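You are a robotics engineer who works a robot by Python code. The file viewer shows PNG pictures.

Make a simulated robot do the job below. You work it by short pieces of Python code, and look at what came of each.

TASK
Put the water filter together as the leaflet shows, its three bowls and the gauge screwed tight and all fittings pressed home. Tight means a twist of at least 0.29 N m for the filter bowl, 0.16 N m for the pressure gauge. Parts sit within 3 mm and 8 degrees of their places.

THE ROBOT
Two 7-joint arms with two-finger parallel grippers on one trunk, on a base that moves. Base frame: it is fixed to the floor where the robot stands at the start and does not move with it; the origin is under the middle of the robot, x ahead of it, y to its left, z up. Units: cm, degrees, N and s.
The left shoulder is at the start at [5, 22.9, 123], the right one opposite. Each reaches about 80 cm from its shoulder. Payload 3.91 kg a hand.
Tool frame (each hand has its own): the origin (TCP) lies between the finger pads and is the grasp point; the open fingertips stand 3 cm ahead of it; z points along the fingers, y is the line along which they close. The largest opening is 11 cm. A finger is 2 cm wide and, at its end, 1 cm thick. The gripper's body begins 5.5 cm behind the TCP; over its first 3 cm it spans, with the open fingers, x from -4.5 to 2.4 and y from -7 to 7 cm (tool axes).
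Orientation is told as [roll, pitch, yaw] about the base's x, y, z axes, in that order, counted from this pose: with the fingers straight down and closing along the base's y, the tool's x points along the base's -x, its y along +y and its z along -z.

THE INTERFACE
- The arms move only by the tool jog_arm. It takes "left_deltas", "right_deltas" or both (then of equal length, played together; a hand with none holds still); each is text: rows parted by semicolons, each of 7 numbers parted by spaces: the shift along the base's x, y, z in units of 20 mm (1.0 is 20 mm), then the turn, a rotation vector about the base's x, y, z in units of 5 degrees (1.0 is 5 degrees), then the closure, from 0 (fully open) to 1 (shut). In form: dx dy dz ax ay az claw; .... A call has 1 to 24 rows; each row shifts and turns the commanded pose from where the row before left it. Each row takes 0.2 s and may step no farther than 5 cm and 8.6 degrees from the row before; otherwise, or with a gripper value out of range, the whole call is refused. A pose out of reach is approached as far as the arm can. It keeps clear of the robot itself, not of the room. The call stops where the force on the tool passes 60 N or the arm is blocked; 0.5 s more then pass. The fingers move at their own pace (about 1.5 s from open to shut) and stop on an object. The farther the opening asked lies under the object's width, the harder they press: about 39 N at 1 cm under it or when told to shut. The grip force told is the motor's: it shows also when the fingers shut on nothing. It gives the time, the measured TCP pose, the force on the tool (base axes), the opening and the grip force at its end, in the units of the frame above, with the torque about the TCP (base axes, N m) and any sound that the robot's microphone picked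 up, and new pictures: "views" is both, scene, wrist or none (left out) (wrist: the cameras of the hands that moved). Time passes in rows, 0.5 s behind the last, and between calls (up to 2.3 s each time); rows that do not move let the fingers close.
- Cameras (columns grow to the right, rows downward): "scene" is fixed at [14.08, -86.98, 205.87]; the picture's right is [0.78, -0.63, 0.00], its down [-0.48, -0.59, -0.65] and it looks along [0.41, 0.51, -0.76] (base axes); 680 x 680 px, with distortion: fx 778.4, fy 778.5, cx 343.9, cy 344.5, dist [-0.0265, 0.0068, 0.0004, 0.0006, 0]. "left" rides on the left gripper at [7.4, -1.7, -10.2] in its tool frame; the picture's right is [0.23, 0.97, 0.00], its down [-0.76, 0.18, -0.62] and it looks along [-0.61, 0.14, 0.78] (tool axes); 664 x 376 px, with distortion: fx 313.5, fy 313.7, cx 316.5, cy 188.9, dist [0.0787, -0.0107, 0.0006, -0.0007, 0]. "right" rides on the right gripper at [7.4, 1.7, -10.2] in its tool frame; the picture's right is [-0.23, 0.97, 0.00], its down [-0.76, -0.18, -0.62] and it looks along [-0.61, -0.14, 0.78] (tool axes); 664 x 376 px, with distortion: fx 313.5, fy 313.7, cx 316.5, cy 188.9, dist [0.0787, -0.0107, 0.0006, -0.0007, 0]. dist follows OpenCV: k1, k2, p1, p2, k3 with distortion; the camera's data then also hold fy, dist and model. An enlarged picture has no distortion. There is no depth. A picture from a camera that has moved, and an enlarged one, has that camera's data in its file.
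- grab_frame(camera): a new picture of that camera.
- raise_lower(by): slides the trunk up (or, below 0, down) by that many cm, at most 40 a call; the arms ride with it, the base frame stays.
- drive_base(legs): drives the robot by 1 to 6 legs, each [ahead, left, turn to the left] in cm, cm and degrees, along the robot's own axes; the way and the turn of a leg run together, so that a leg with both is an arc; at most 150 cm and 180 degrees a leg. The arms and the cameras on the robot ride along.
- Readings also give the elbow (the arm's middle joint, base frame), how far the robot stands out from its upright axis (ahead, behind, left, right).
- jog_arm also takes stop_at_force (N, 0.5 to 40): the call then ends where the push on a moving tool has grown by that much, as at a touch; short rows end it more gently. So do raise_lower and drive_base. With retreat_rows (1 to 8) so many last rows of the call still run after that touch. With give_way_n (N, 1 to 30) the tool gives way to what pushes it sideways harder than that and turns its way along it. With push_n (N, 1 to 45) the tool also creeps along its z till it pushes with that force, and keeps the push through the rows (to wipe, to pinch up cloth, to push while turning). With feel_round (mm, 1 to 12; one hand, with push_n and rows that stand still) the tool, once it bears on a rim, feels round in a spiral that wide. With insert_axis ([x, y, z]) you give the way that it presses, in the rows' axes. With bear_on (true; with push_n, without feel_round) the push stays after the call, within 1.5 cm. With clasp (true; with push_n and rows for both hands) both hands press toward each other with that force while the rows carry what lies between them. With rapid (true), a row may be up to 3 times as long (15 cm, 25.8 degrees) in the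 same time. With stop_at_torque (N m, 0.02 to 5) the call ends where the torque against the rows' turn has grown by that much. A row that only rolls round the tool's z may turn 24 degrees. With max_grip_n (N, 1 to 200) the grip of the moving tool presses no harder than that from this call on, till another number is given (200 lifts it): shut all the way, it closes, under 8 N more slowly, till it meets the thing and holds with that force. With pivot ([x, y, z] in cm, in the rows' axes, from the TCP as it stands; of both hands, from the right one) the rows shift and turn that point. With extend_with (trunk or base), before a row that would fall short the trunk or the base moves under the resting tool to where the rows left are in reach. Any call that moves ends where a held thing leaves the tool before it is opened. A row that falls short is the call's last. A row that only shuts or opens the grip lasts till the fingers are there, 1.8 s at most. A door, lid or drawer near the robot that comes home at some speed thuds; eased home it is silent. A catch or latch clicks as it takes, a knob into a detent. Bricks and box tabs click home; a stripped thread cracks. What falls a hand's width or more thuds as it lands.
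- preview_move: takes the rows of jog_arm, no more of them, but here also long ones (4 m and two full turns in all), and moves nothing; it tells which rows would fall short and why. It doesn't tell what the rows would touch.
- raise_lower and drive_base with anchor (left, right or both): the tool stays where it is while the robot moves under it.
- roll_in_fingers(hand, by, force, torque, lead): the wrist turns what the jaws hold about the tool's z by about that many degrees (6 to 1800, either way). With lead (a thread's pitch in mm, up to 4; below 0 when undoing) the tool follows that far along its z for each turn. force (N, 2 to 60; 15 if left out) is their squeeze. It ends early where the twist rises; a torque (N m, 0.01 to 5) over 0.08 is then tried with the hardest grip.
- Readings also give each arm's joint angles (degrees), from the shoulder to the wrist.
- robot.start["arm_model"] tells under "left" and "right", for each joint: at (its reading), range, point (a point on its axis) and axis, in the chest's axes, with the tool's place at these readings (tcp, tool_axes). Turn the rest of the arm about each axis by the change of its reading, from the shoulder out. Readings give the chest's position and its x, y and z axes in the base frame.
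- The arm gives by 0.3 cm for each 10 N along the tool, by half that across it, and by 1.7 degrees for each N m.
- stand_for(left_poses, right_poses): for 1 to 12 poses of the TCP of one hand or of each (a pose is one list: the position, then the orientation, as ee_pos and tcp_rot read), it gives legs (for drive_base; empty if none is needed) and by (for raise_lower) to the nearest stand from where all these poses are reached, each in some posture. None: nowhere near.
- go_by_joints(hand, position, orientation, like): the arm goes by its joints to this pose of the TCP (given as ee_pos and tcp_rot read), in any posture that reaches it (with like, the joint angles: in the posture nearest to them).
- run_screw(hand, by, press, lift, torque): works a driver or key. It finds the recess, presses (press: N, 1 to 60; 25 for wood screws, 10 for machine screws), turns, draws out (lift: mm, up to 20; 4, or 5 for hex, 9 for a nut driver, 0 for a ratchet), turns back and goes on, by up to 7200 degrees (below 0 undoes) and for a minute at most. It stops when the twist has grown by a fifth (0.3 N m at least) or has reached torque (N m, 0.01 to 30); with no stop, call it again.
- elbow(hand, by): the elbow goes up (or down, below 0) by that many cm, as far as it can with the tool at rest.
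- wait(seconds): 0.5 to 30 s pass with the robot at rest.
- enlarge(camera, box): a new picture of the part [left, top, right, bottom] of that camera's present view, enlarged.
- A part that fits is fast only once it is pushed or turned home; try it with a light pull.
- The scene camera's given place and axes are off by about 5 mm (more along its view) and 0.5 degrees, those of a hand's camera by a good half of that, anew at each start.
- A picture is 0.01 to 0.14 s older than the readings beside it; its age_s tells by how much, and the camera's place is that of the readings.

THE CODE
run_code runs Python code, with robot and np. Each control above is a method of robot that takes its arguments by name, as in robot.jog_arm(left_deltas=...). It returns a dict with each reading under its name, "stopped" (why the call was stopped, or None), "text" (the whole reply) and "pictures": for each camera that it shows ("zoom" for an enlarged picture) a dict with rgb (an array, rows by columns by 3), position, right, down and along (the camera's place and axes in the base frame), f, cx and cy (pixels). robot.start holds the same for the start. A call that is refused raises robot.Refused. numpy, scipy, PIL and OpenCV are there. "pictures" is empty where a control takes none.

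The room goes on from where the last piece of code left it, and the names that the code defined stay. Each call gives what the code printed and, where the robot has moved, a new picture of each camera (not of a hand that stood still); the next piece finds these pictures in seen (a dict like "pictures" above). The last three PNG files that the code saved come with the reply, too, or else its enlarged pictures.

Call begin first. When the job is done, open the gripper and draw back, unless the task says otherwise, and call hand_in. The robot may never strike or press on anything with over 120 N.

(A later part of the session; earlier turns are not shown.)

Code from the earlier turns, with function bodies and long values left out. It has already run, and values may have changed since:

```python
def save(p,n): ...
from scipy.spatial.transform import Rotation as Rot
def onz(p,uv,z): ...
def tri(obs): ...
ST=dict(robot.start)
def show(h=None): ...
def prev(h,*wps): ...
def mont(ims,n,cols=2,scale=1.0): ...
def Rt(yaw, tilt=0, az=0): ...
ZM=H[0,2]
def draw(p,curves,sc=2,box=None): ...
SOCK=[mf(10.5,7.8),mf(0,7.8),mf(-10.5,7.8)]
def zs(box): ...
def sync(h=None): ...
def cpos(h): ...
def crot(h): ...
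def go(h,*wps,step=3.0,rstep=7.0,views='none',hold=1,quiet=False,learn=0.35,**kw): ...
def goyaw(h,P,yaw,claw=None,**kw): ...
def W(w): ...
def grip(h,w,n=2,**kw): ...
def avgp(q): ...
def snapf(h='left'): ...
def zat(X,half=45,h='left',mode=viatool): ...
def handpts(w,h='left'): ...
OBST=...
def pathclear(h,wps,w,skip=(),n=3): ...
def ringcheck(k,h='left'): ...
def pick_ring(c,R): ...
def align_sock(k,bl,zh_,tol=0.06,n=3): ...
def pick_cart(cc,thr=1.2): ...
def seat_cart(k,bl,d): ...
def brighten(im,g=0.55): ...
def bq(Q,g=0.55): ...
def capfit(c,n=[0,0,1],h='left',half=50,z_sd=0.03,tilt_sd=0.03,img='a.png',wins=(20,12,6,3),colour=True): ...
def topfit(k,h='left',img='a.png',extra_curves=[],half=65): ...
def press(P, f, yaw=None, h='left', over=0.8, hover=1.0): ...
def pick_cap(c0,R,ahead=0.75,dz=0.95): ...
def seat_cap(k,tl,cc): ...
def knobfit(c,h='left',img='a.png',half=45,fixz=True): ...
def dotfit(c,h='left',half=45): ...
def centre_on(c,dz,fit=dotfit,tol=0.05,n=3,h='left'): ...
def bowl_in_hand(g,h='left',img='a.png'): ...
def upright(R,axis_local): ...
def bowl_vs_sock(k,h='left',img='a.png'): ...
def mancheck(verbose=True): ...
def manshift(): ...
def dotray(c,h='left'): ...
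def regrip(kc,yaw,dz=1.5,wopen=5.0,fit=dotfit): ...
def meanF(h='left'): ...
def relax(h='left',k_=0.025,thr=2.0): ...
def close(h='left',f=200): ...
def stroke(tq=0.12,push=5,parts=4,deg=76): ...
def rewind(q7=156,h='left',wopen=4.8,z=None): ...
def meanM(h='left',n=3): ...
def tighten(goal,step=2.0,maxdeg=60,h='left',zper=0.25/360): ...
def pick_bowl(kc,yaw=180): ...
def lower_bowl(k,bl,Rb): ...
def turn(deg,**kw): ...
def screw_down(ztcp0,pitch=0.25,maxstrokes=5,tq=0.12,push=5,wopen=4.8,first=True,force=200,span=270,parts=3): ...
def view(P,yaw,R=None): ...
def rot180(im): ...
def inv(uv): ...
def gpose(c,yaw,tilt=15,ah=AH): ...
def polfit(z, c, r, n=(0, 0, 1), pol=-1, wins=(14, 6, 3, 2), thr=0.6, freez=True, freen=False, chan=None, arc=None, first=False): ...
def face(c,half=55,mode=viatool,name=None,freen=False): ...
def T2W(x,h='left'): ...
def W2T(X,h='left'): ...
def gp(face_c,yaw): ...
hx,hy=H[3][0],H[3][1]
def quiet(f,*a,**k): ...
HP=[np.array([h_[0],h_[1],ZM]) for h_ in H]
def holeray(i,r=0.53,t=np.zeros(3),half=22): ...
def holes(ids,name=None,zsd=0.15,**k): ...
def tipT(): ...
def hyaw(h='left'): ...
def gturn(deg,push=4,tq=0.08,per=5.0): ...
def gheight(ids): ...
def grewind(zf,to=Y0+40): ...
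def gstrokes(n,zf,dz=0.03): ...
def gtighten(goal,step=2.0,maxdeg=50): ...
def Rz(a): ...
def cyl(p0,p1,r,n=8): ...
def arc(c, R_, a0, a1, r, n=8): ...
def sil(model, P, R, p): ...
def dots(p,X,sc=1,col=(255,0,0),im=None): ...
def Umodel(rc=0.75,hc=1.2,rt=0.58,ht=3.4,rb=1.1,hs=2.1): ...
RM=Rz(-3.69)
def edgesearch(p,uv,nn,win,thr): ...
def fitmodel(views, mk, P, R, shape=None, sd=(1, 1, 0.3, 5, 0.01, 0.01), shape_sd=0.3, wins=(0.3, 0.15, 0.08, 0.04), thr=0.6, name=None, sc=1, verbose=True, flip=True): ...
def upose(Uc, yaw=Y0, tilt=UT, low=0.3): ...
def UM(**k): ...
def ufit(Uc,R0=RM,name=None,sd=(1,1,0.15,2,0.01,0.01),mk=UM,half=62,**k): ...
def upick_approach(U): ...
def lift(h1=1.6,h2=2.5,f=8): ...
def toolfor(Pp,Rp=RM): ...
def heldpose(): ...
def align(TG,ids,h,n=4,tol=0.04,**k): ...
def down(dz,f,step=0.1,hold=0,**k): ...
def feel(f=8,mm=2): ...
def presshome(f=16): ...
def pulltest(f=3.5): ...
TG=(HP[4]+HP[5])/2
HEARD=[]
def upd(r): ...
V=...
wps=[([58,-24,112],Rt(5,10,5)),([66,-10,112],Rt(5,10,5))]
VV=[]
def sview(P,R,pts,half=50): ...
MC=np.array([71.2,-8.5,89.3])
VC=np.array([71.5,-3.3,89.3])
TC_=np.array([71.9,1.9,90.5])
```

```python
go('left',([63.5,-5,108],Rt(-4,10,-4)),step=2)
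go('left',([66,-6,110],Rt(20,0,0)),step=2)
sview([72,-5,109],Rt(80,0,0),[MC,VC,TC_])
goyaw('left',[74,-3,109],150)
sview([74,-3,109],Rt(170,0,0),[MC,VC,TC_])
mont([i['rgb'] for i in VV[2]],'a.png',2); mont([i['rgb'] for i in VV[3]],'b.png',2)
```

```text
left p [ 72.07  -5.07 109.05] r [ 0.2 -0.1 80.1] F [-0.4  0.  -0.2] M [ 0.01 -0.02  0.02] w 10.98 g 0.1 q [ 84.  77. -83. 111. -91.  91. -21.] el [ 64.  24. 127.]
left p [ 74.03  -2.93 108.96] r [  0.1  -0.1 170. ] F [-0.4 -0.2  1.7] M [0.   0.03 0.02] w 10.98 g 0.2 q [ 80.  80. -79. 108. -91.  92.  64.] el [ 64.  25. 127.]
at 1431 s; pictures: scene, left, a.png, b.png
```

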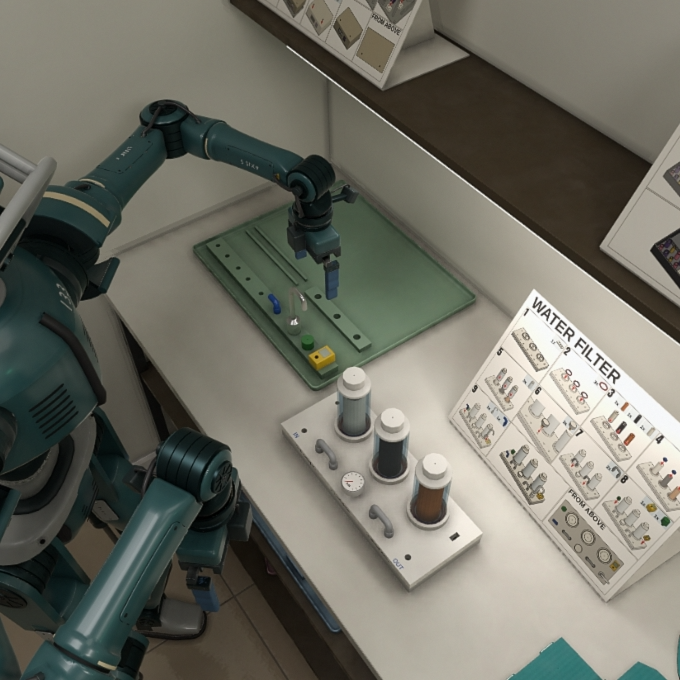

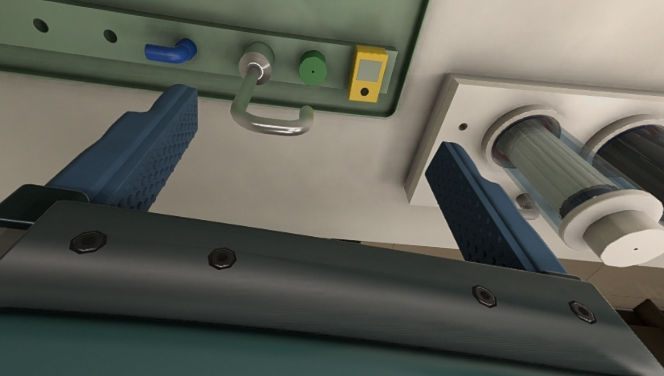

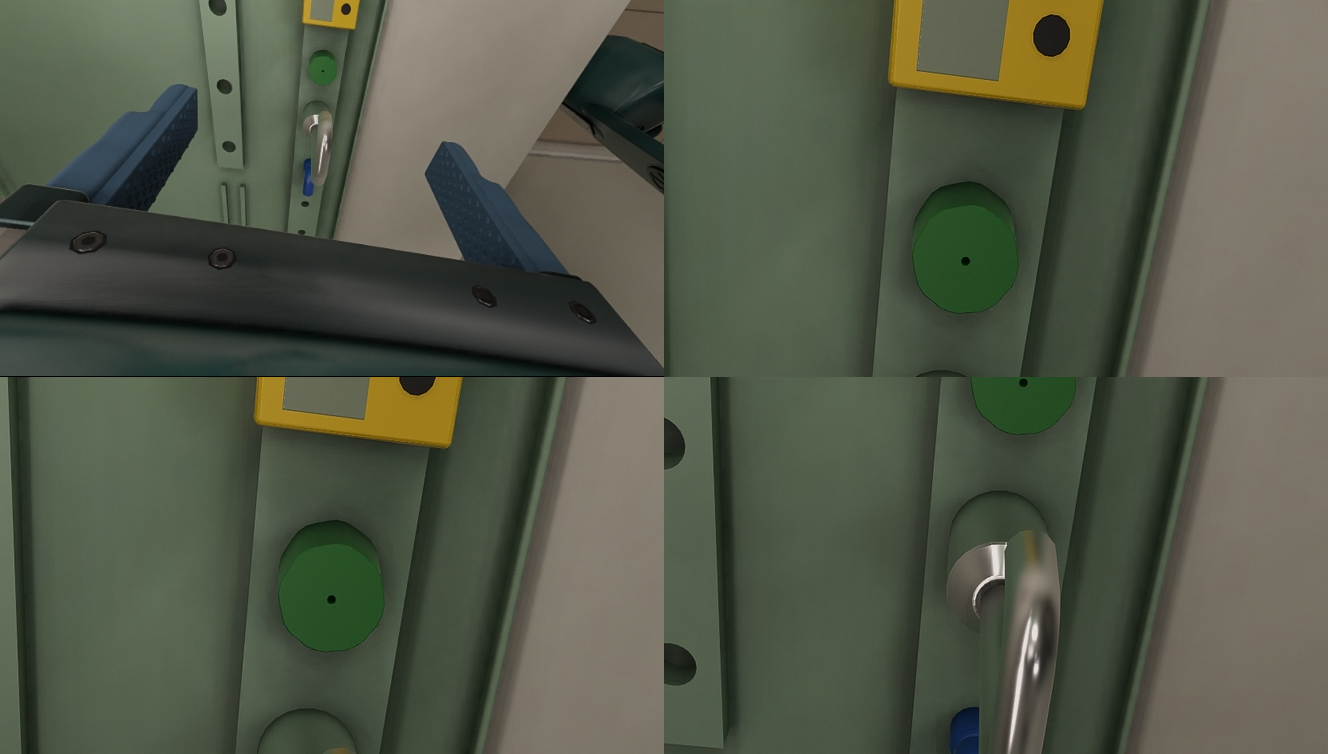

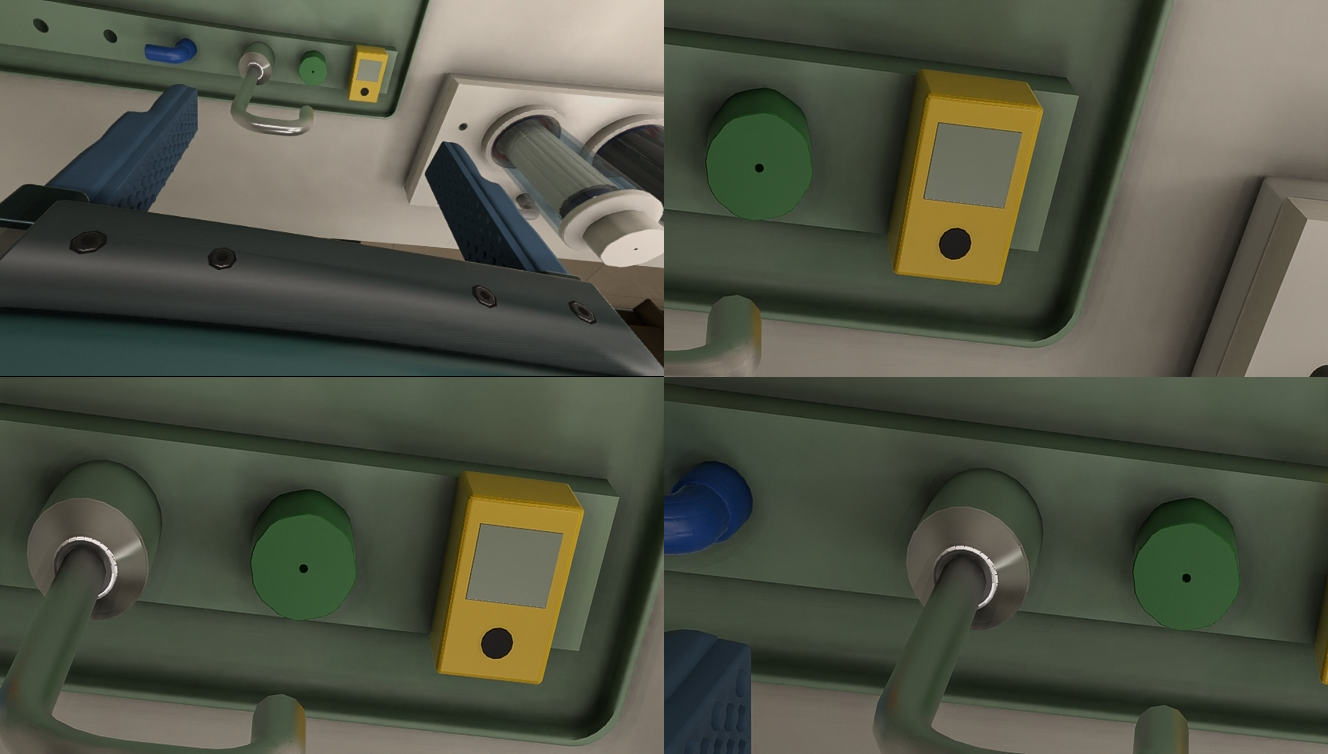

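```python
def invp(p,uv): h_,w_=p['rgb'].shape[:2]; return [w_-1-uv[0],h_-1-uv[1]]
print(VV[0][1]['rgb'].shape)
vd,e=tri([(VV[0][2],invp(VV[0][2],[304.5,547.5-377])),(VV[1][2],invp(VV[1][2],[294.5,528.5-377])),(VV[2][2],[331.5,599.5-377]),(VV[3][2],[303.5,568.5-377])]); print('valve dot',vd,e)
mb,e=tri([(VV[0][1],invp(VV[0][1],[953.5-664,215])),(VV[1][1],invp(VV[1][1],[948.5-664,186.5])),(VV[2][1],[1051.5-664,35]),(VV[3][1],[955-664,243])]); print('meter button',mb,e)
def Vmodel(r=1.35,h=2.2): return {'tubes':cyl([0,0,0.15],[0,0,h-0.15],r,8),'rims':[([0,0,0],r,'near'),([0,0,h],r,'all')]}
ZR=88.08
VP,_=fitmodel([v[2] for v in VV],Vmodel,[vd[0],vd[1],ZR],RM,shape=dict(r=1.35,h=vd[2]-ZR),sd=(1,1,0.05,0.01,0.01,0.01),name='a.png')
def Mmodel(a=2.3,b=1.4,h=2.4,view=None):
    E=[]
    for s in (1,-1):
        E+=[([-a,s*b,h],[a,s*b,h],[0,s,0.5]),([s*a,-b,h],[s*a,b,h],[s,0,0.5])]
    return {'tubes':[],'edges':E}
def boxwire(P,R,a,b,h):
    c=np.array([[a,b],[a,-b],[-a,-b],[-a,b]]); return [np.array(P)+np.c_[c,[z]*4]@R.T for z in (0,h)]
MP=np.array([mb[0]+1.15,mb[1]-0.07,ZR])
mont([draw(v[1],boxwire(MP,RM,2.3,1.4,mb[2]-ZR-0.05),1) for v in VV],'b.png',2)
```

```text
(377, 664, 3)
valve dot [71.55 -2.55 90.05] [0.05, 0.03, 0.07, 0.05]
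meter button [70.03 -7.47 90.28] [0.04, 0.04, 0.06, 0.05]
fit [71.55 -2.56 88.08] rpy [ 0.   0.  -3.7] {'r': 1.27, 'h': 1.97} n 240 mad 0.02
at 1431 s; pictures: a.png, b.png
```

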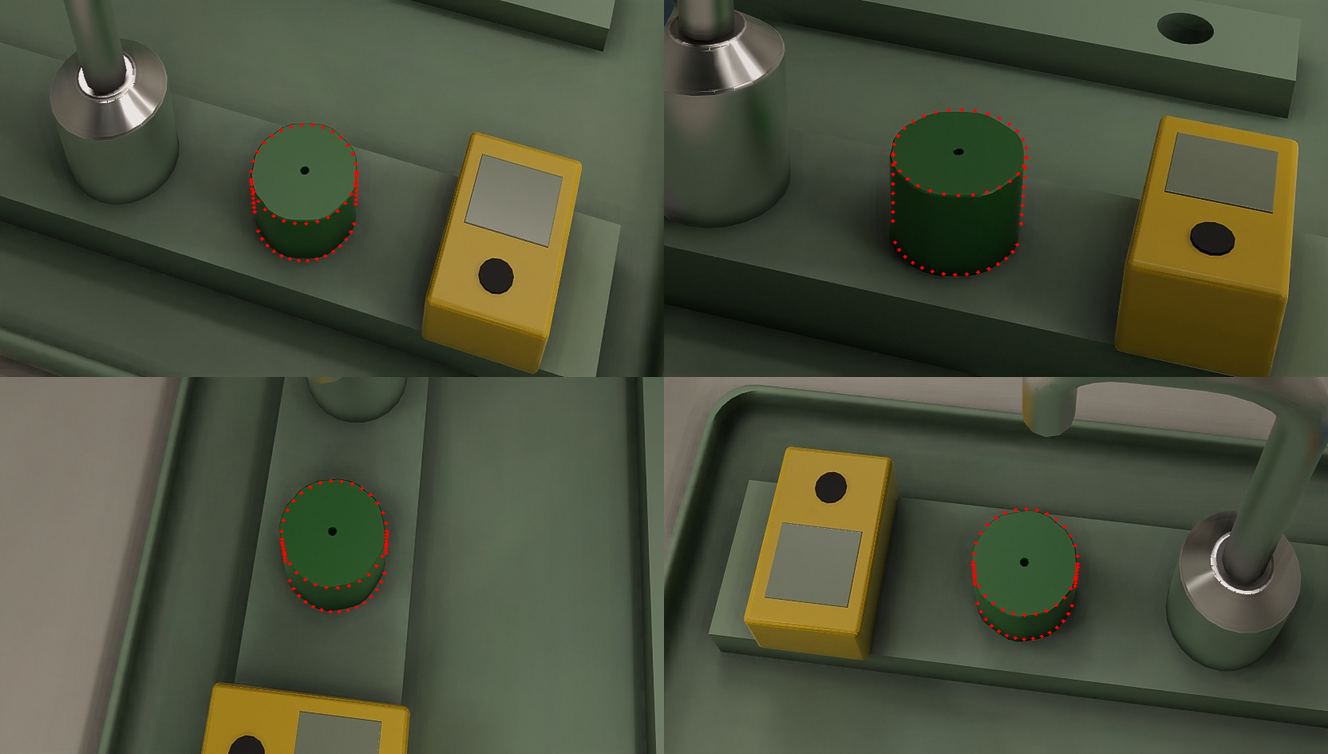

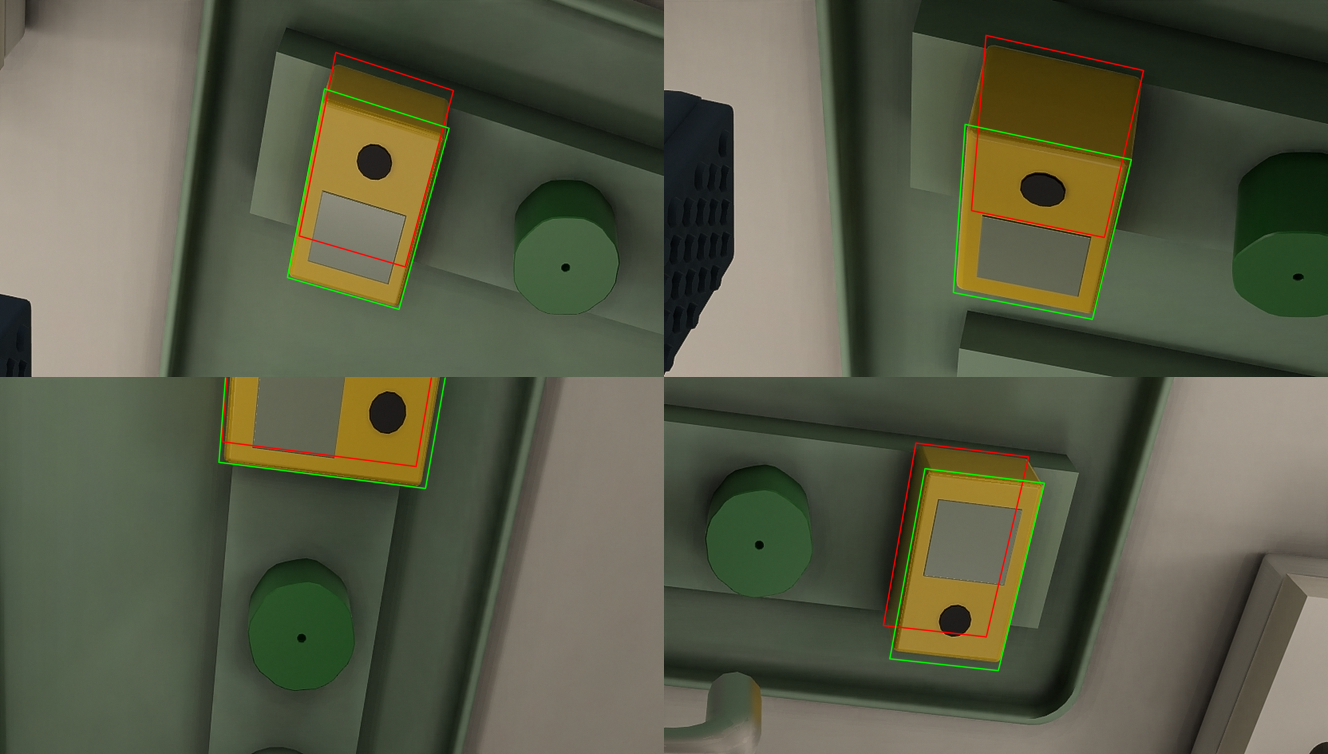

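```python
def Tmodel(rb=1.5,hb=3.3,rt=0.55,Ra=2.25,ha=10.7,he=9.7,parts='all'):
    t=cyl([0,0,0.2],[0,0,hb-0.2],rb,8)+cyl([0,0,hb+1.6],[0,0,ha],rt,12)+arc([0,-Ra,ha],Ra,10,170,rt,16)+cyl([0,-2*Ra,he+0.2],[0,-2*Ra,ha],rt,3)
    return {'tubes':t,'rims':[([0,0,0],rb,'near'),([0,0,hb],rb,'near'),([0,-2*Ra,he],rt,'near')]}
e1,e=tri([(VV[0][3],invp(VV[0][3],[1137-664,418-377])),(VV[3][1],[735-664,316]),(VV[2][3],[1030-664,552-377])]); print('spout end',e1,e)
TP=np.array([71.87,2.45,ZR])
SC=zs([270,275,330,345])
views=[VV[0][0],VV[3][0],VV[0][3],VV[1][3],VV[3][2],VV[2][3]]
mont([dots(p,sil(Tmodel(Ra=(2.45-e1[1])/2,he=e1[2]-ZR,ha=e1[2]-ZR+1),TP,RM,p)[0]) for p in views],'a.png',2); save(SC,'b.png')
```

```text
spout end [71.59 -2.15 98.37] [0.01, 0.06, 0.07]
at 1431 s; pictures: a.png, b.png
```

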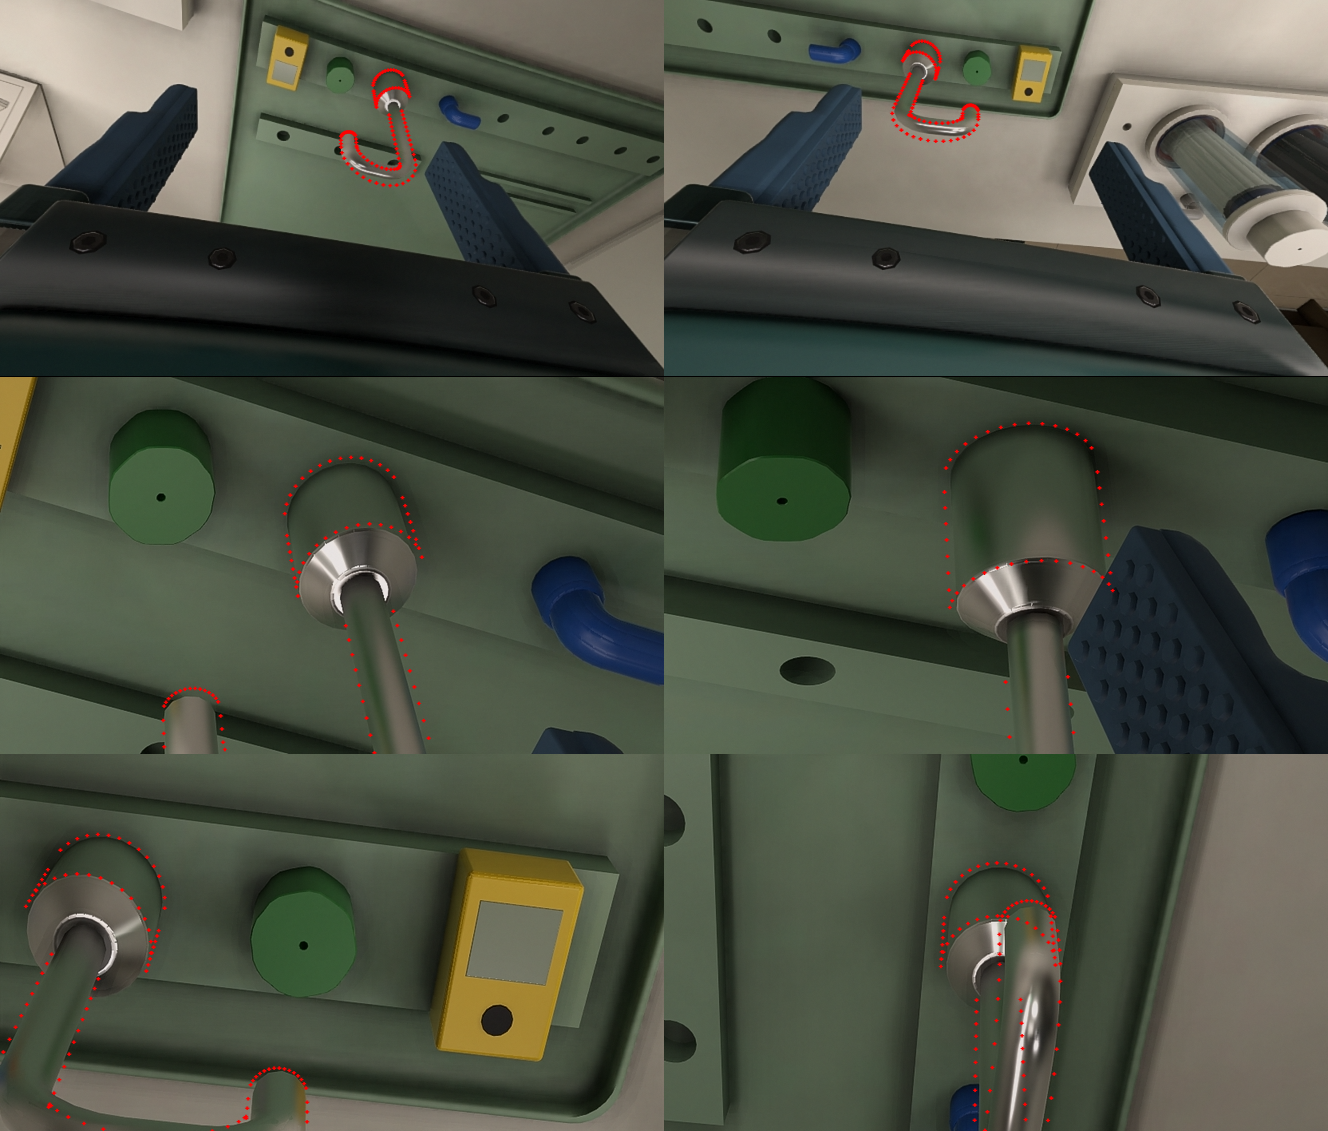

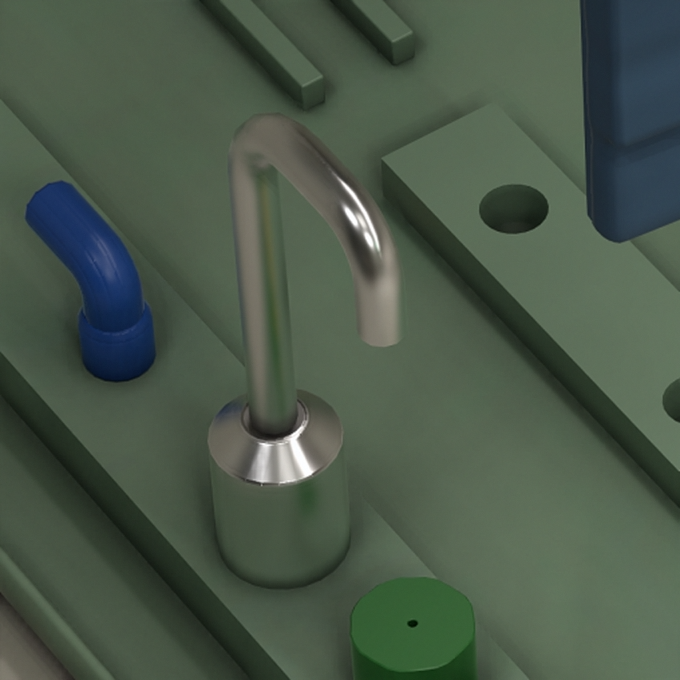

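```python
def Tmodel(rb=1.4,hb=3.3,rt=0.47,Wd=4.6,Rc=1.7,ht=13.0,he=10.3):
    t=cyl([0,0,0.2],[0,0,hb-0.2],rb,8)+cyl([0,0,hb+1.6],[0,0,ht-Rc],rt,12)+arc([0,-Rc,ht-Rc],Rc,10,85,rt,7)+arc([0,-Wd+Rc,ht-Rc],Rc,95,170,rt,7)+cyl([0,-Rc,ht],[0,-Wd+Rc,ht],rt,3)+cyl([0,-Wd,he+0.2],[0,-Wd,ht-Rc],rt,3)
    return {'tubes':t,'rims':[([0,0,0],rb,'near'),([0,0,hb],rb,'near'),([0,-Wd,he],rt,'near')]}
TP,RT_=fitmodel(views[:1]+views[1:],Tmodel,TP,RM,shape=dict(rb=1.4,hb=3.3,rt=0.47,Wd=4.6,Rc=1.7,ht=13.0,he=10.3),sd=(1,1,0.02,2,0.01,0.01),wins=(0.4,0.3,0.15,0.08),name='a.png',flip=False)
def Mmodel(a=2.2,b=1.3,h=2.2):
    E=[]
    for s in (1,-1): E+=[([-a,s*b,h],[a,s*b,h],[0,s,0.5]),([s*a,-b,h],[s*a,b,h],[s,0,0.5])]
    return {'tubes':[],'edges':E}
MP=np.array([71.23,-7.54,ZR])
mont([draw(v[1],boxwire(MP,RM,2.2,1.3,2.2),1) for v in VV],'b.png',2)
```

```text
fit [71.94  2.43 88.01] rpy [ 0.  -0.  -3.9] {'rb': 1.39, 'hb': 3.27, 'rt': 0.49, 'Wd': 4.61, 'Rc': 2.04, 'ht': 13.04, 'he': 10.47} n 570 mad 0.021
at 1431 s; pictures: a.png, b.png
```

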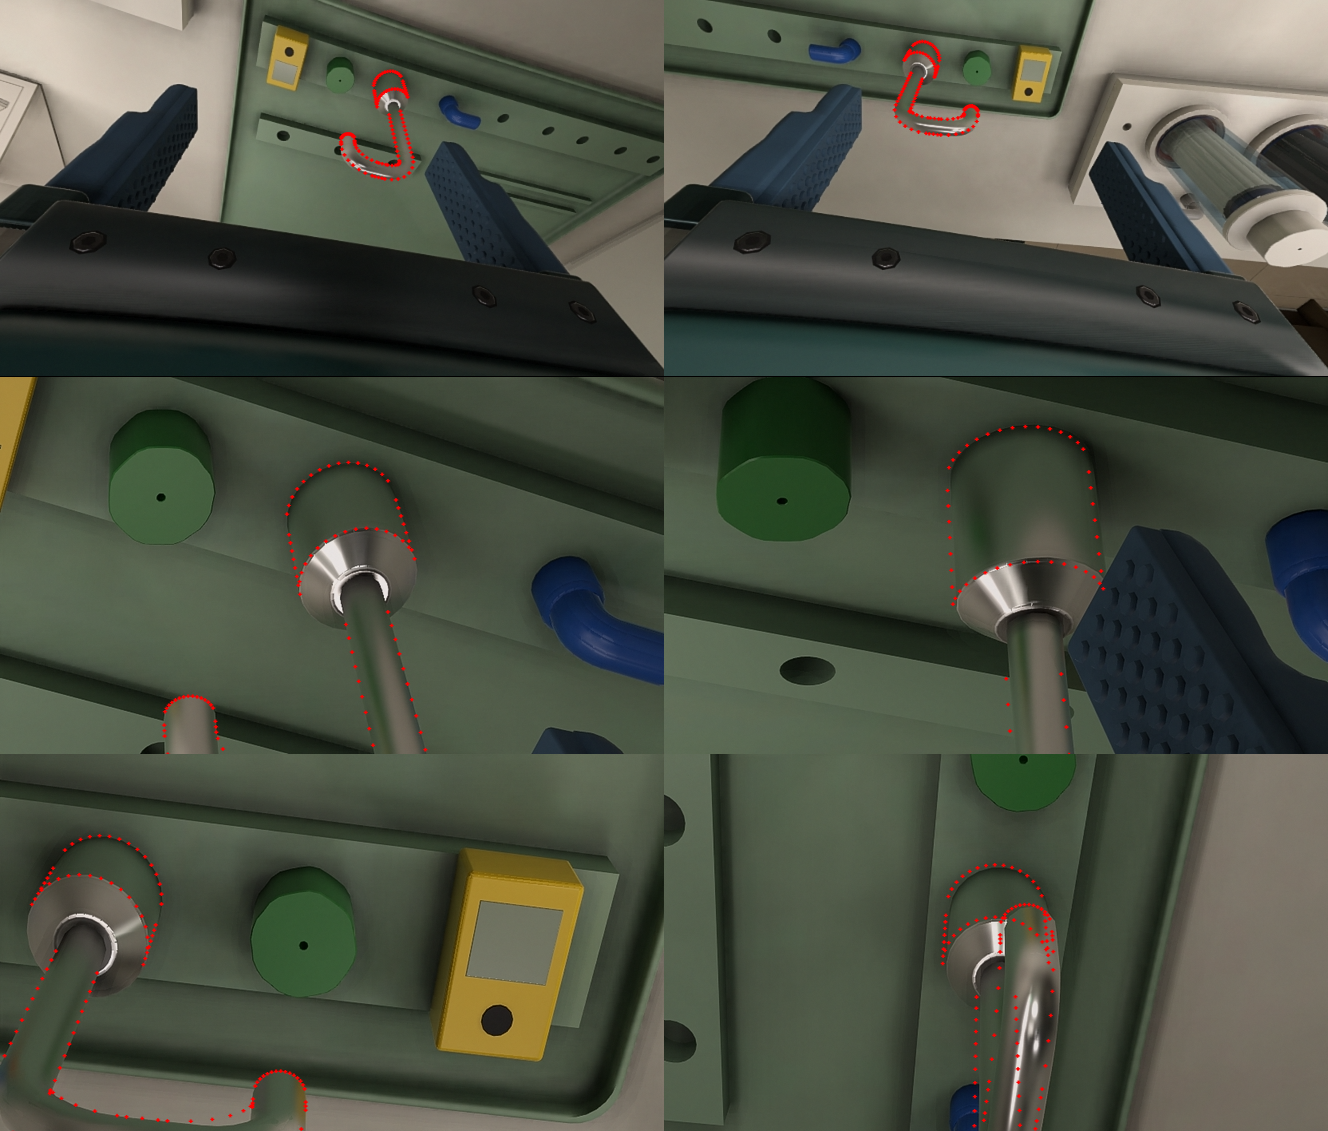

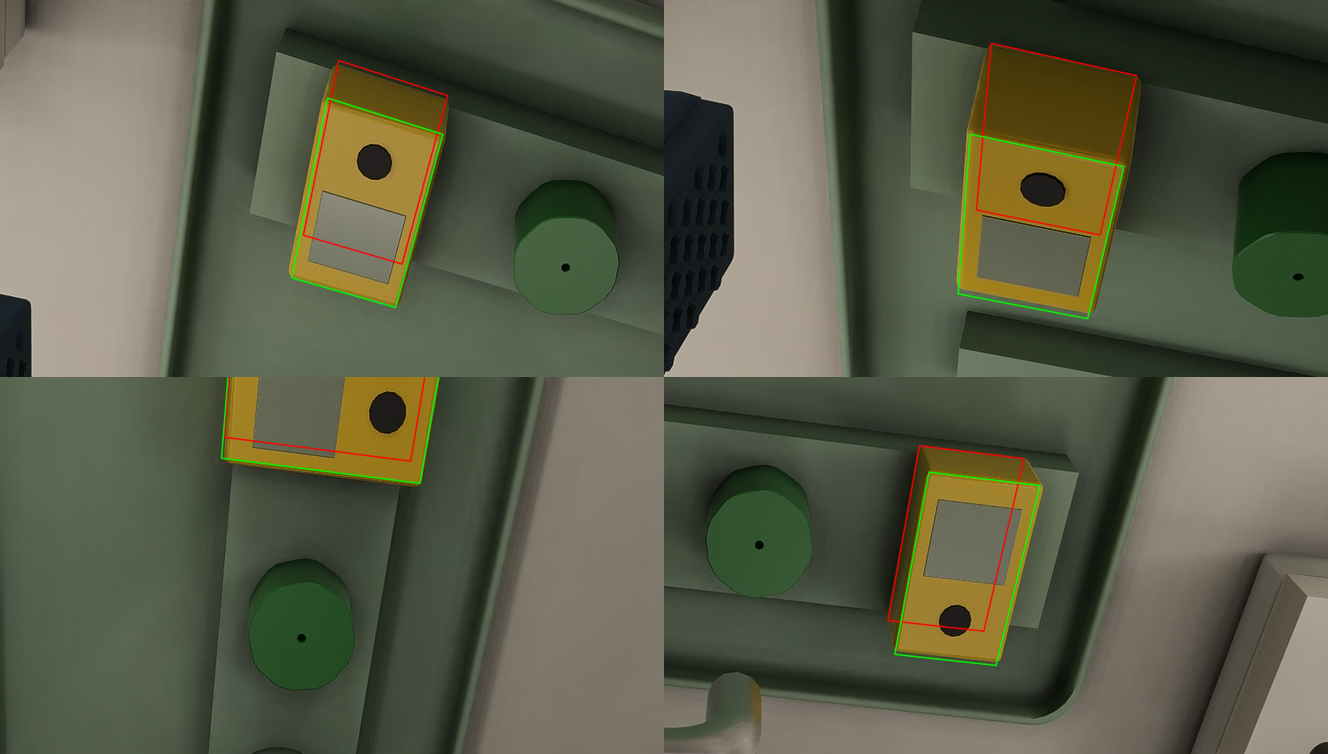

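```python
def TM(**k):
    d=dict(rb=1.39,hb=3.27,rt=0.49,Wd=4.6,Rc=2.04,ht=13.0,he=10.42); d.update(k); return Tmodel(**d)
TP=np.array([71.92,2.43,ZR]); VP=np.array([71.55,-2.55,ZR]); MP=np.array([71.23,-7.54,ZR]); EP=np.array([72.3,8.95,ZR])
def tapspheres(P):
    S_=[(P+RM@X,r) for X,T,r in TM()['tubes']]+[(P+[0,0,z],0.5) for z in np.arange(3.3,11,0.3)]+[(P+[0,0,3.3],1.4)]
    return np.array([s[0] for s in S_]),np.array([s[1] for s in S_])
SPH={'tap':tapspheres(TP)}
CYL={'c%d'%i:(SOCK[i][0],SOCK[i][1],2.95,103.0) for i in range(3)}
CYL.update({'k%d'%i:(SOCK[i][0],SOCK[i][1],1.9,104.7) for i in range(3)}); CYL.update({'s%d'%i:(SOCK[i][0],SOCK[i][1],3.8,ZM+1.4) for i in range(3)})
CYL['gauge']=(hx,hy,2.0,ZM+2.9)
for i in (1,2,4,5): CYL['u%d'%i]=(HP[i][0],HP[i][1],0.8,ZM+3.6)
CYL['valve']=(VP[0],VP[1],1.3,ZR+2); CYL['meter']=(MP[0],MP[1],2.0,ZR+2.2); CYL['elbow']=(EP[0],EP[1]+0.8,1.8,ZR+3.6)
def clr(P,R,w,skip=(),n=2):
    out=[]
    for nm,pts in handpts(w).items():
        X=np.array(P)+pts@R.T
        for k,(x,y,r,zt) in CYL.items():
            if k in skip: continue
            dr=np.hypot(X[:,0]-x,X[:,1]-y)-r; dz=X[:,2]-zt
            out.append((round(float(np.where((dr>0)&(dz>0),np.hypot(dr,dz),np.maximum(dr,dz)).min()),1),nm,k))
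        for k,(C,r) in SPH.items():
            if k in skip: continue
            out.append((round(float((np.linalg.norm(X[:,None]-C[None],axis=2)-r).min()),1),nm,k))
        if nm!='finger': out.append((round(float(X[:,2].min()-ZM),1),nm,'deck'))
    return sorted(out)[:n]
def pclr(wps,w,skip=(),n=3):
    p=cpos('left');R=crot('left');out=[]
    for wp in wps:
        p1=np.array(wp[0],float); R1=wp[1] if len(wp)>1 and wp[1] is not None else R
        rv=Rot.from_matrix(R1@R.T).as_rotvec(); m=int(max(1,np.linalg.norm(p1-p)/1.5,np.linalg.norm(rv)*57.3/8))
        for i in range(1,m+1):
            q=p+(p1-p)*i/m; out+=[c+(tuple(np.round(q).astype(int).tolist()),) for c in clr(q,Rot.from_rotvec(rv*i/m).as_matrix()@R,w,skip,2)]
        p=p1;R=R1
    out.sort(); s_=set(); res=[]
    for o in out:
        if o[2] not in s_: s_.add(o[2]); res.append(o)
    return res[:n]
def tpose(C,yaw,tilt,low=0.3,up=0.5):
    # fingers' low corner 'low' above the part's foot; the part's axis crosses the pad's middle 'up' above the tip
    R=Rt(yaw,tilt,yaw); t=np.radians(abs(tilt)); return np.array(C)+[0,0,low+np.sin(t)+up]-(3-up/np.cos(t))*R[:,2],R
for t in (15,20,25):
    print('meter',t,clr(*tpose(MP,86.3,t),5.4,skip=['meter']),clr(*tpose(HP[8],86.3,t),5.4))
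for t in (30,35,40):
    for y in (-4,26,56,86,116,146,176):
        P,R=tpose(VP,y,t); print('valve pick',t,y,clr(P,R,3.4,skip=['meter','valve']),clr(P+[0,0,1.6],R,2.6,skip=['meter','valve'],n=1))
    for y in (-4,-34,-64,-94,-124,-154): print('   valve place',t,y,clr(*tpose(HP[7],y,t),3.4,skip=['meter','valve']))
```

```text
meter 15 [(2.0, 'cam', 'c0'), (2.7, 'body', 'tap')] [(0.9, 'body', 'c2'), (1.6, 'finger', 's2')]
meter 20 [(1.5, 'cam', 'c0'), (2.6, 'cam', 'k0')] [(1.6, 'body', 'c2'), (1.6, 'finger', 's2')]
meter 25 [(1.2, 'cam', 'c0'), (2.3, 'cam', 'k0')] [(1.6, 'finger', 's2'), (2.4, 'body', 'c2')]
valve pick 30 -4 [(-0.4, 'body', 'tap'), (0.2, 'finger', 'tap')] [(-0.3, 'body', 'tap')]
valve pick 30 26 [(-0.0, 'body', 'tap'), (0.6, 'finger', 'tap')] [(0.0, 'body', 'tap')]
valve pick 30 56 [(0.0, 'body', 'tap'), (1.8, 'finger', 'tap')] [(0.2, 'body', 'tap')]
valve pick 30 86 [(0.0, 'body', 'tap'), (2.0, 'housing', 'tap')] [(0.2, 'body', 'tap')]
valve pick 30 116 [(0.0, 'body', 'tap'), (1.8, 'finger', 'tap')] [(0.2, 'body', 'tap')]
valve pick 30 146 [(-0.0, 'body', 'tap'), (0.6, 'finger', 'tap')] [(-0.1, 'body', 'tap')]
valve pick 30 176 [(-0.4, 'body', 'tap'), (0.2, 'finger', 'tap')] [(-0.4, 'body', 'tap')]
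   valve place 30 -4 [(-2.7, 'body', 'c0'), (-1.6, 'body', 'k0')]
   valve place 30 -34 [(-0.4, 'finger', 's0'), (-0.3, 'body', 'c0')]
   valve place 30 -64 [(0.1, 'finger', 's0'), (0.9, 'finger', 'c0')]
   valve place 30 -94 [(1.3, 'finger', 's0'), (2.1, 'finger', 'c0')]
   valve place 30 -124 [(0.2, 'cam', 'tap'), (0.6, 'finger', 's0')]
   valve place 30 -154 [(-0.3, 'finger', 's0'), (0.3, 'finger', 'c0')]
valve pick 35 -4 [(0.2, 'finger', 'tap'), (0.4, 'body', 'tap')] [(0.4, 'body', 'tap')]
valve pick 35 26 [(0.6, 'finger', 'tap'), (0.7, 'body', 'tap')] [(0.7, 'body', 'tap')]
valve pick 35 56 [(0.7, 'body', 'tap'), (1.6, 'cam', 'c0')] [(0.9, 'body', 'tap')]
valve pick 35 86 [(0.8, 'body', 'tap'), (2.8, 'finger', 'tap')] [(0.9, 'body', 'tap')]
valve pick 35 116 [(0.7, 'body', 'tap'), (1.8, 'finger', 'tap')] [(0.9, 'body', 'tap')]
valve pick 35 146 [(0.6, 'body', 'tap'), (0.6, 'finger', 'tap')] [(0.6, 'body', 'tap')]
valve pick 35 176 [(0.2, 'finger', 'tap'), (0.3, 'body', 'tap')] [(0.3, 'body', 'tap')]
   valve place 35 -4 [(-2.6, 'body', 'c0'), (-1.5, 'body', 'k0')]
   valve place 35 -34 [(-0.3, 'finger', 's0'), (0.1, 'finger', 'c0')]
   valve place 35 -64 [(0.1, 'finger', 's0'), (0.9, 'finger', 'c0')]
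   valve place 35 -94 [(1.2, 'finger', 's0'), (2.1, 'finger', 'c0')]
   valve place 35 -124 [(0.1, 'cam', 'tap'), (0.6, 'finger', 's0')]
   valve place 35 -154 [(-0.2, 'finger', 's0'), (0.3, 'finger', 'c0')]
valve pick 40 -4 [(0.2, 'finger', 'tap'), (1.1, 'body', 'tap')] [(1.0, 'finger', 'tap')]
valve pick 40 26 [(0.6, 'finger', 'tap'), (1.4, 'body', 'tap')] [(0.9, 'finger', 'tap')]
valve pick 40 56 [(1.2, 'cam', 'c0'), (1.5, 'body', 'tap')] [(1.2, 'cam', 'c0')]
valve pick 40 86 [(1.5, 'body', 'tap'), (1.8, 'cam', 'deck')] [(1.6, 'body', 'tap')]
valve pick 40 116 [(1.5, 'body', 'tap'), (1.8, 'cam', 'deck')] [(1.6, 'body', 'tap')]
valve pick 40 146 [(0.6, 'finger', 'tap'), (1.3, 'body', 'tap')] [(0.9, 'finger', 'tap')]
valve pick 40 176 [(0.2, 'finger', 'tap'), (1.1, 'body', 'tap')] [(1.0, 'finger', 'tap')]
   valve place 40 -4 [(-1.9, 'body', 'c0'), (-0.8, 'body', 'k0')]
   valve place 40 -34 [(-0.3, 'finger', 's0'), (0.1, 'finger', 'c0')]
   valve place 40 -64 [(0.2, 'finger', 's0'), (0.9, 'finger', 'c0')]
   valve place 40 -94 [(1.2, 'finger', 's0'), (2.1, 'finger', 'c0')]
   valve place 40 -124 [(0.1, 'cam', 'tap'), (0.6, 'finger', 's0')]
   valve place 40 -154 [(-0.1, 'finger', 's0'), (0.2, 'finger', 'c0')]
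at 1431 s; pictures: none, as the robot has not moved
```

```python
YM=86.3
P,R=tpose(MP,YM,20)
goyaw('left',[73,-6,110],100)
wps=[(P+[0.7,0,17],R,W(5.6)),(P+[0.5,0,5],R)]
print(prev('left',*wps,(P,R))); print(pclr(wps+[(P,R)],5.6,skip=['meter']))
r=go('left',wps[0],step=2,hold=2); r=go('left',wps[1],step=1.5,stop_at_force=4,hold=2); show('left')
z=zat(MP+[0,0,1.2],60); mont([draw(z,boxwire(MP,RM,2.2,1.4,2.2),2)],'a.png',1); save(zs([290,310,400,420]),'b.png')
```

```text
every row is in reach
[(1.5, 'cam', 'c0', (71, -8, 92)), (2.6, 'cam', 'k0', (71, -8, 92)), (4.4, 'finger', 'tap', (72, -8, 103))]
left p [71.69 -8.17 96.43] r [  0.  -19.8  86.2] F [-0.8 -0.3 -0.3] M [ 0.   -0.02  0.02] w 5.62 g 0.0 q [  73.   57.  -92.   95. -104.   94.   -8.] el [ 67.  14. 123.]
at 1441 s; pictures: scene, left, a.png, b.png
```

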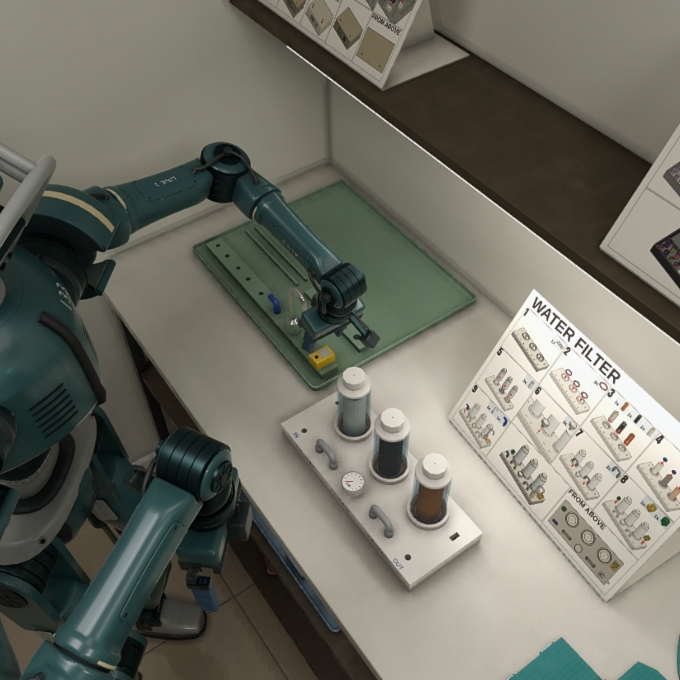

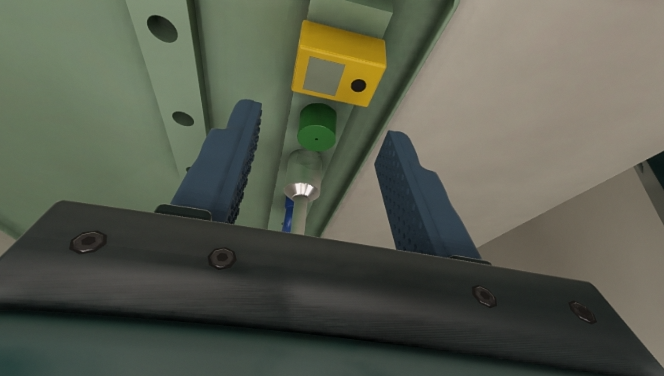

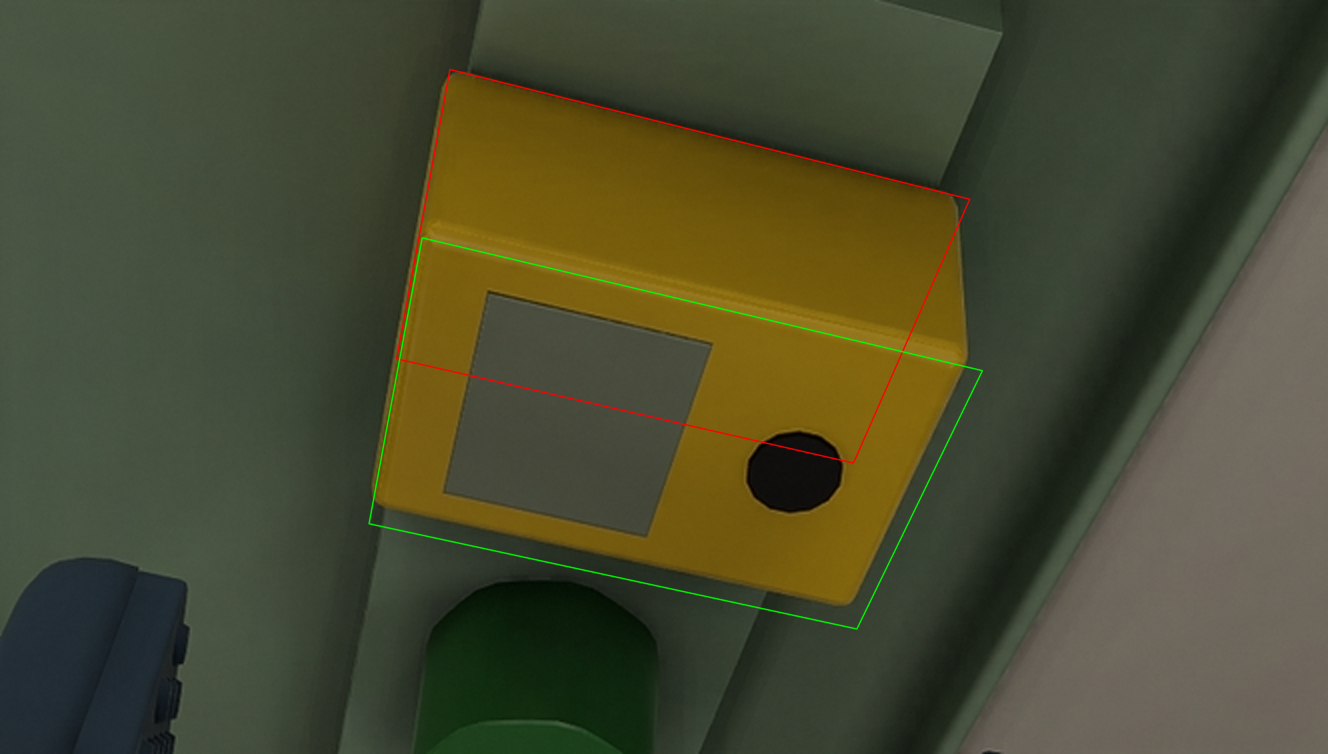

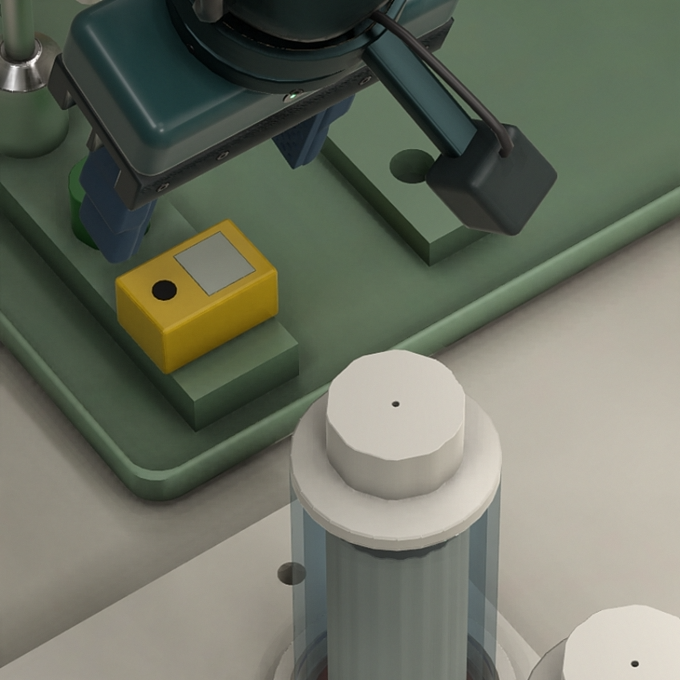

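```python
def sil(model,P,R,p):
    o=np.array(p['position']); Xs=[];Ns=[]
    for X,T,r in model['tubes']:
        Xw=P+R@X; n=np.cross(R@T,Xw-o); n/=np.linalg.norm(n)
        for s in (1,-1): Xs.append(Xw+s*r*n); Ns.append(s*n)
    for c,r,side in model.get('rims',[]):
        cw=P+R@np.array(c,float); up=R[:,2]; d=o-cw; d-=up*(d@up); d/=np.linalg.norm(d); e=np.cross(up,d)
        A={'near':np.linspace(-70,70,15),'far':np.linspace(110,250,15),'all':np.linspace(0,348,30)}[side]
        for a in np.radians(A): n=np.cos(a)*d+np.sin(a)*e; Xs.append(cw+r*n); Ns.append(n)
    for a,b,n in model.get('edges',[]):
        for s in np.linspace(0.12,0.88,10): Xs.append(P+R@(np.array(a)+(np.array(b)-np.array(a))*s)); Ns.append(R@np.array(n,float))
    if 'box' in model:
        a,b,h,rr=model['box']; half=np.array([a,b,h/2]); c=np.array([0,0,h/2]); key=id(model['key'])
        if key not in p.setdefault('_sil',{}):
            ol=R.T@(o-P)-c; L=[]
            for ax in range(3):
                i,j=[k for k in range(3) if k!=ax]
                for si in (1,-1):
                    for sj in (1,-1):
                        if (si*ol[i]>half[i])!=(sj*ol[j]>half[j]): L.append((ax,i,j,si,sj))
            p['_sil'][key]=L
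        for ax,i,j,si,sj in p['_sil'][key]:
            for s in np.linspace(-0.75,0.75,10):
                x=np.zeros(3); x[ax]=s*half[ax]; x[i]=si*(half[i]-rr); x[j]=sj*(half[j]-rr); out=np.zeros(3); out[i]=si; out[j]=sj
                Xw=P+R@(x+c); n=np.cross(R[:,ax],Xw-o); n/=np.linalg.norm(n); n*=np.sign(n@(R@out)); Xs.append(Xw+rr*n); Ns.append(n)
    return np.array(Xs),np.array(Ns)
KEY=object()
def MM(a=2.15,b=1.3,h=2.2,s0=-0.2,s1=1.65,sb=0.95,bx=-1.15,br=0.42):
    zt=h+0.02
    E=[([s0,-sb,zt],[s0,sb,zt],[-1,0,0]),([s1,-sb,zt],[s1,sb,zt],[1,0,0]),([s0,sb,zt],[s1,sb,zt],[0,1,0]),([s0,-sb,zt],[s1,-sb,zt],[0,-1,0])]
    return {'tubes':[],'edges':E,'rims':[([bx,0,h+0.03],br,'all')],'box':(a,b,h,0.15),'key':KEY}
print([np.round(RM.T@(onz(z,np.array(u)/2,ZR+2.2)-MP),2) for u in [(488,292),(712,344),(647,537),(443,492),(795,472),(843,472)]])
vs=[z,VV[0][1],VV[1][1],VV[3][1]]
P_,R_=fitmodel(vs,MM,MP,RM,shape=dict(a=2.15,b=1.3,h=2.2,s0=-0.2,s1=1.65,sb=0.95,bx=-1.15,br=0.42),sd=(1,1,0.03,2,0.01,0.01),wins=(0.2,0.15,0.1),name='a.png',flip=False)
```

```text
[array([ 1.63, -1.07,  2.2 ]), array([-0.13, -1.08,  2.2 ]), array([-0.14,  0.9 ,  2.2 ]), array([1.63, 0.9 , 2.2 ]), array([-1.13, -0.09,  2.2 ]), array([-1.51, -0.19,  2.2 ])]
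fit [71.28 -7.56 88.  ] rpy [-0. -0. -4.] {'a': 2.19, 'b': 1.39, 'h': 2.2, 's0': -0.2, 's1': 1.59, 'sb': 1.01, 'bx': -1.19, 'br': 0.4} n 520 mad 0.019
at 1441 s; pictures: a.png
```

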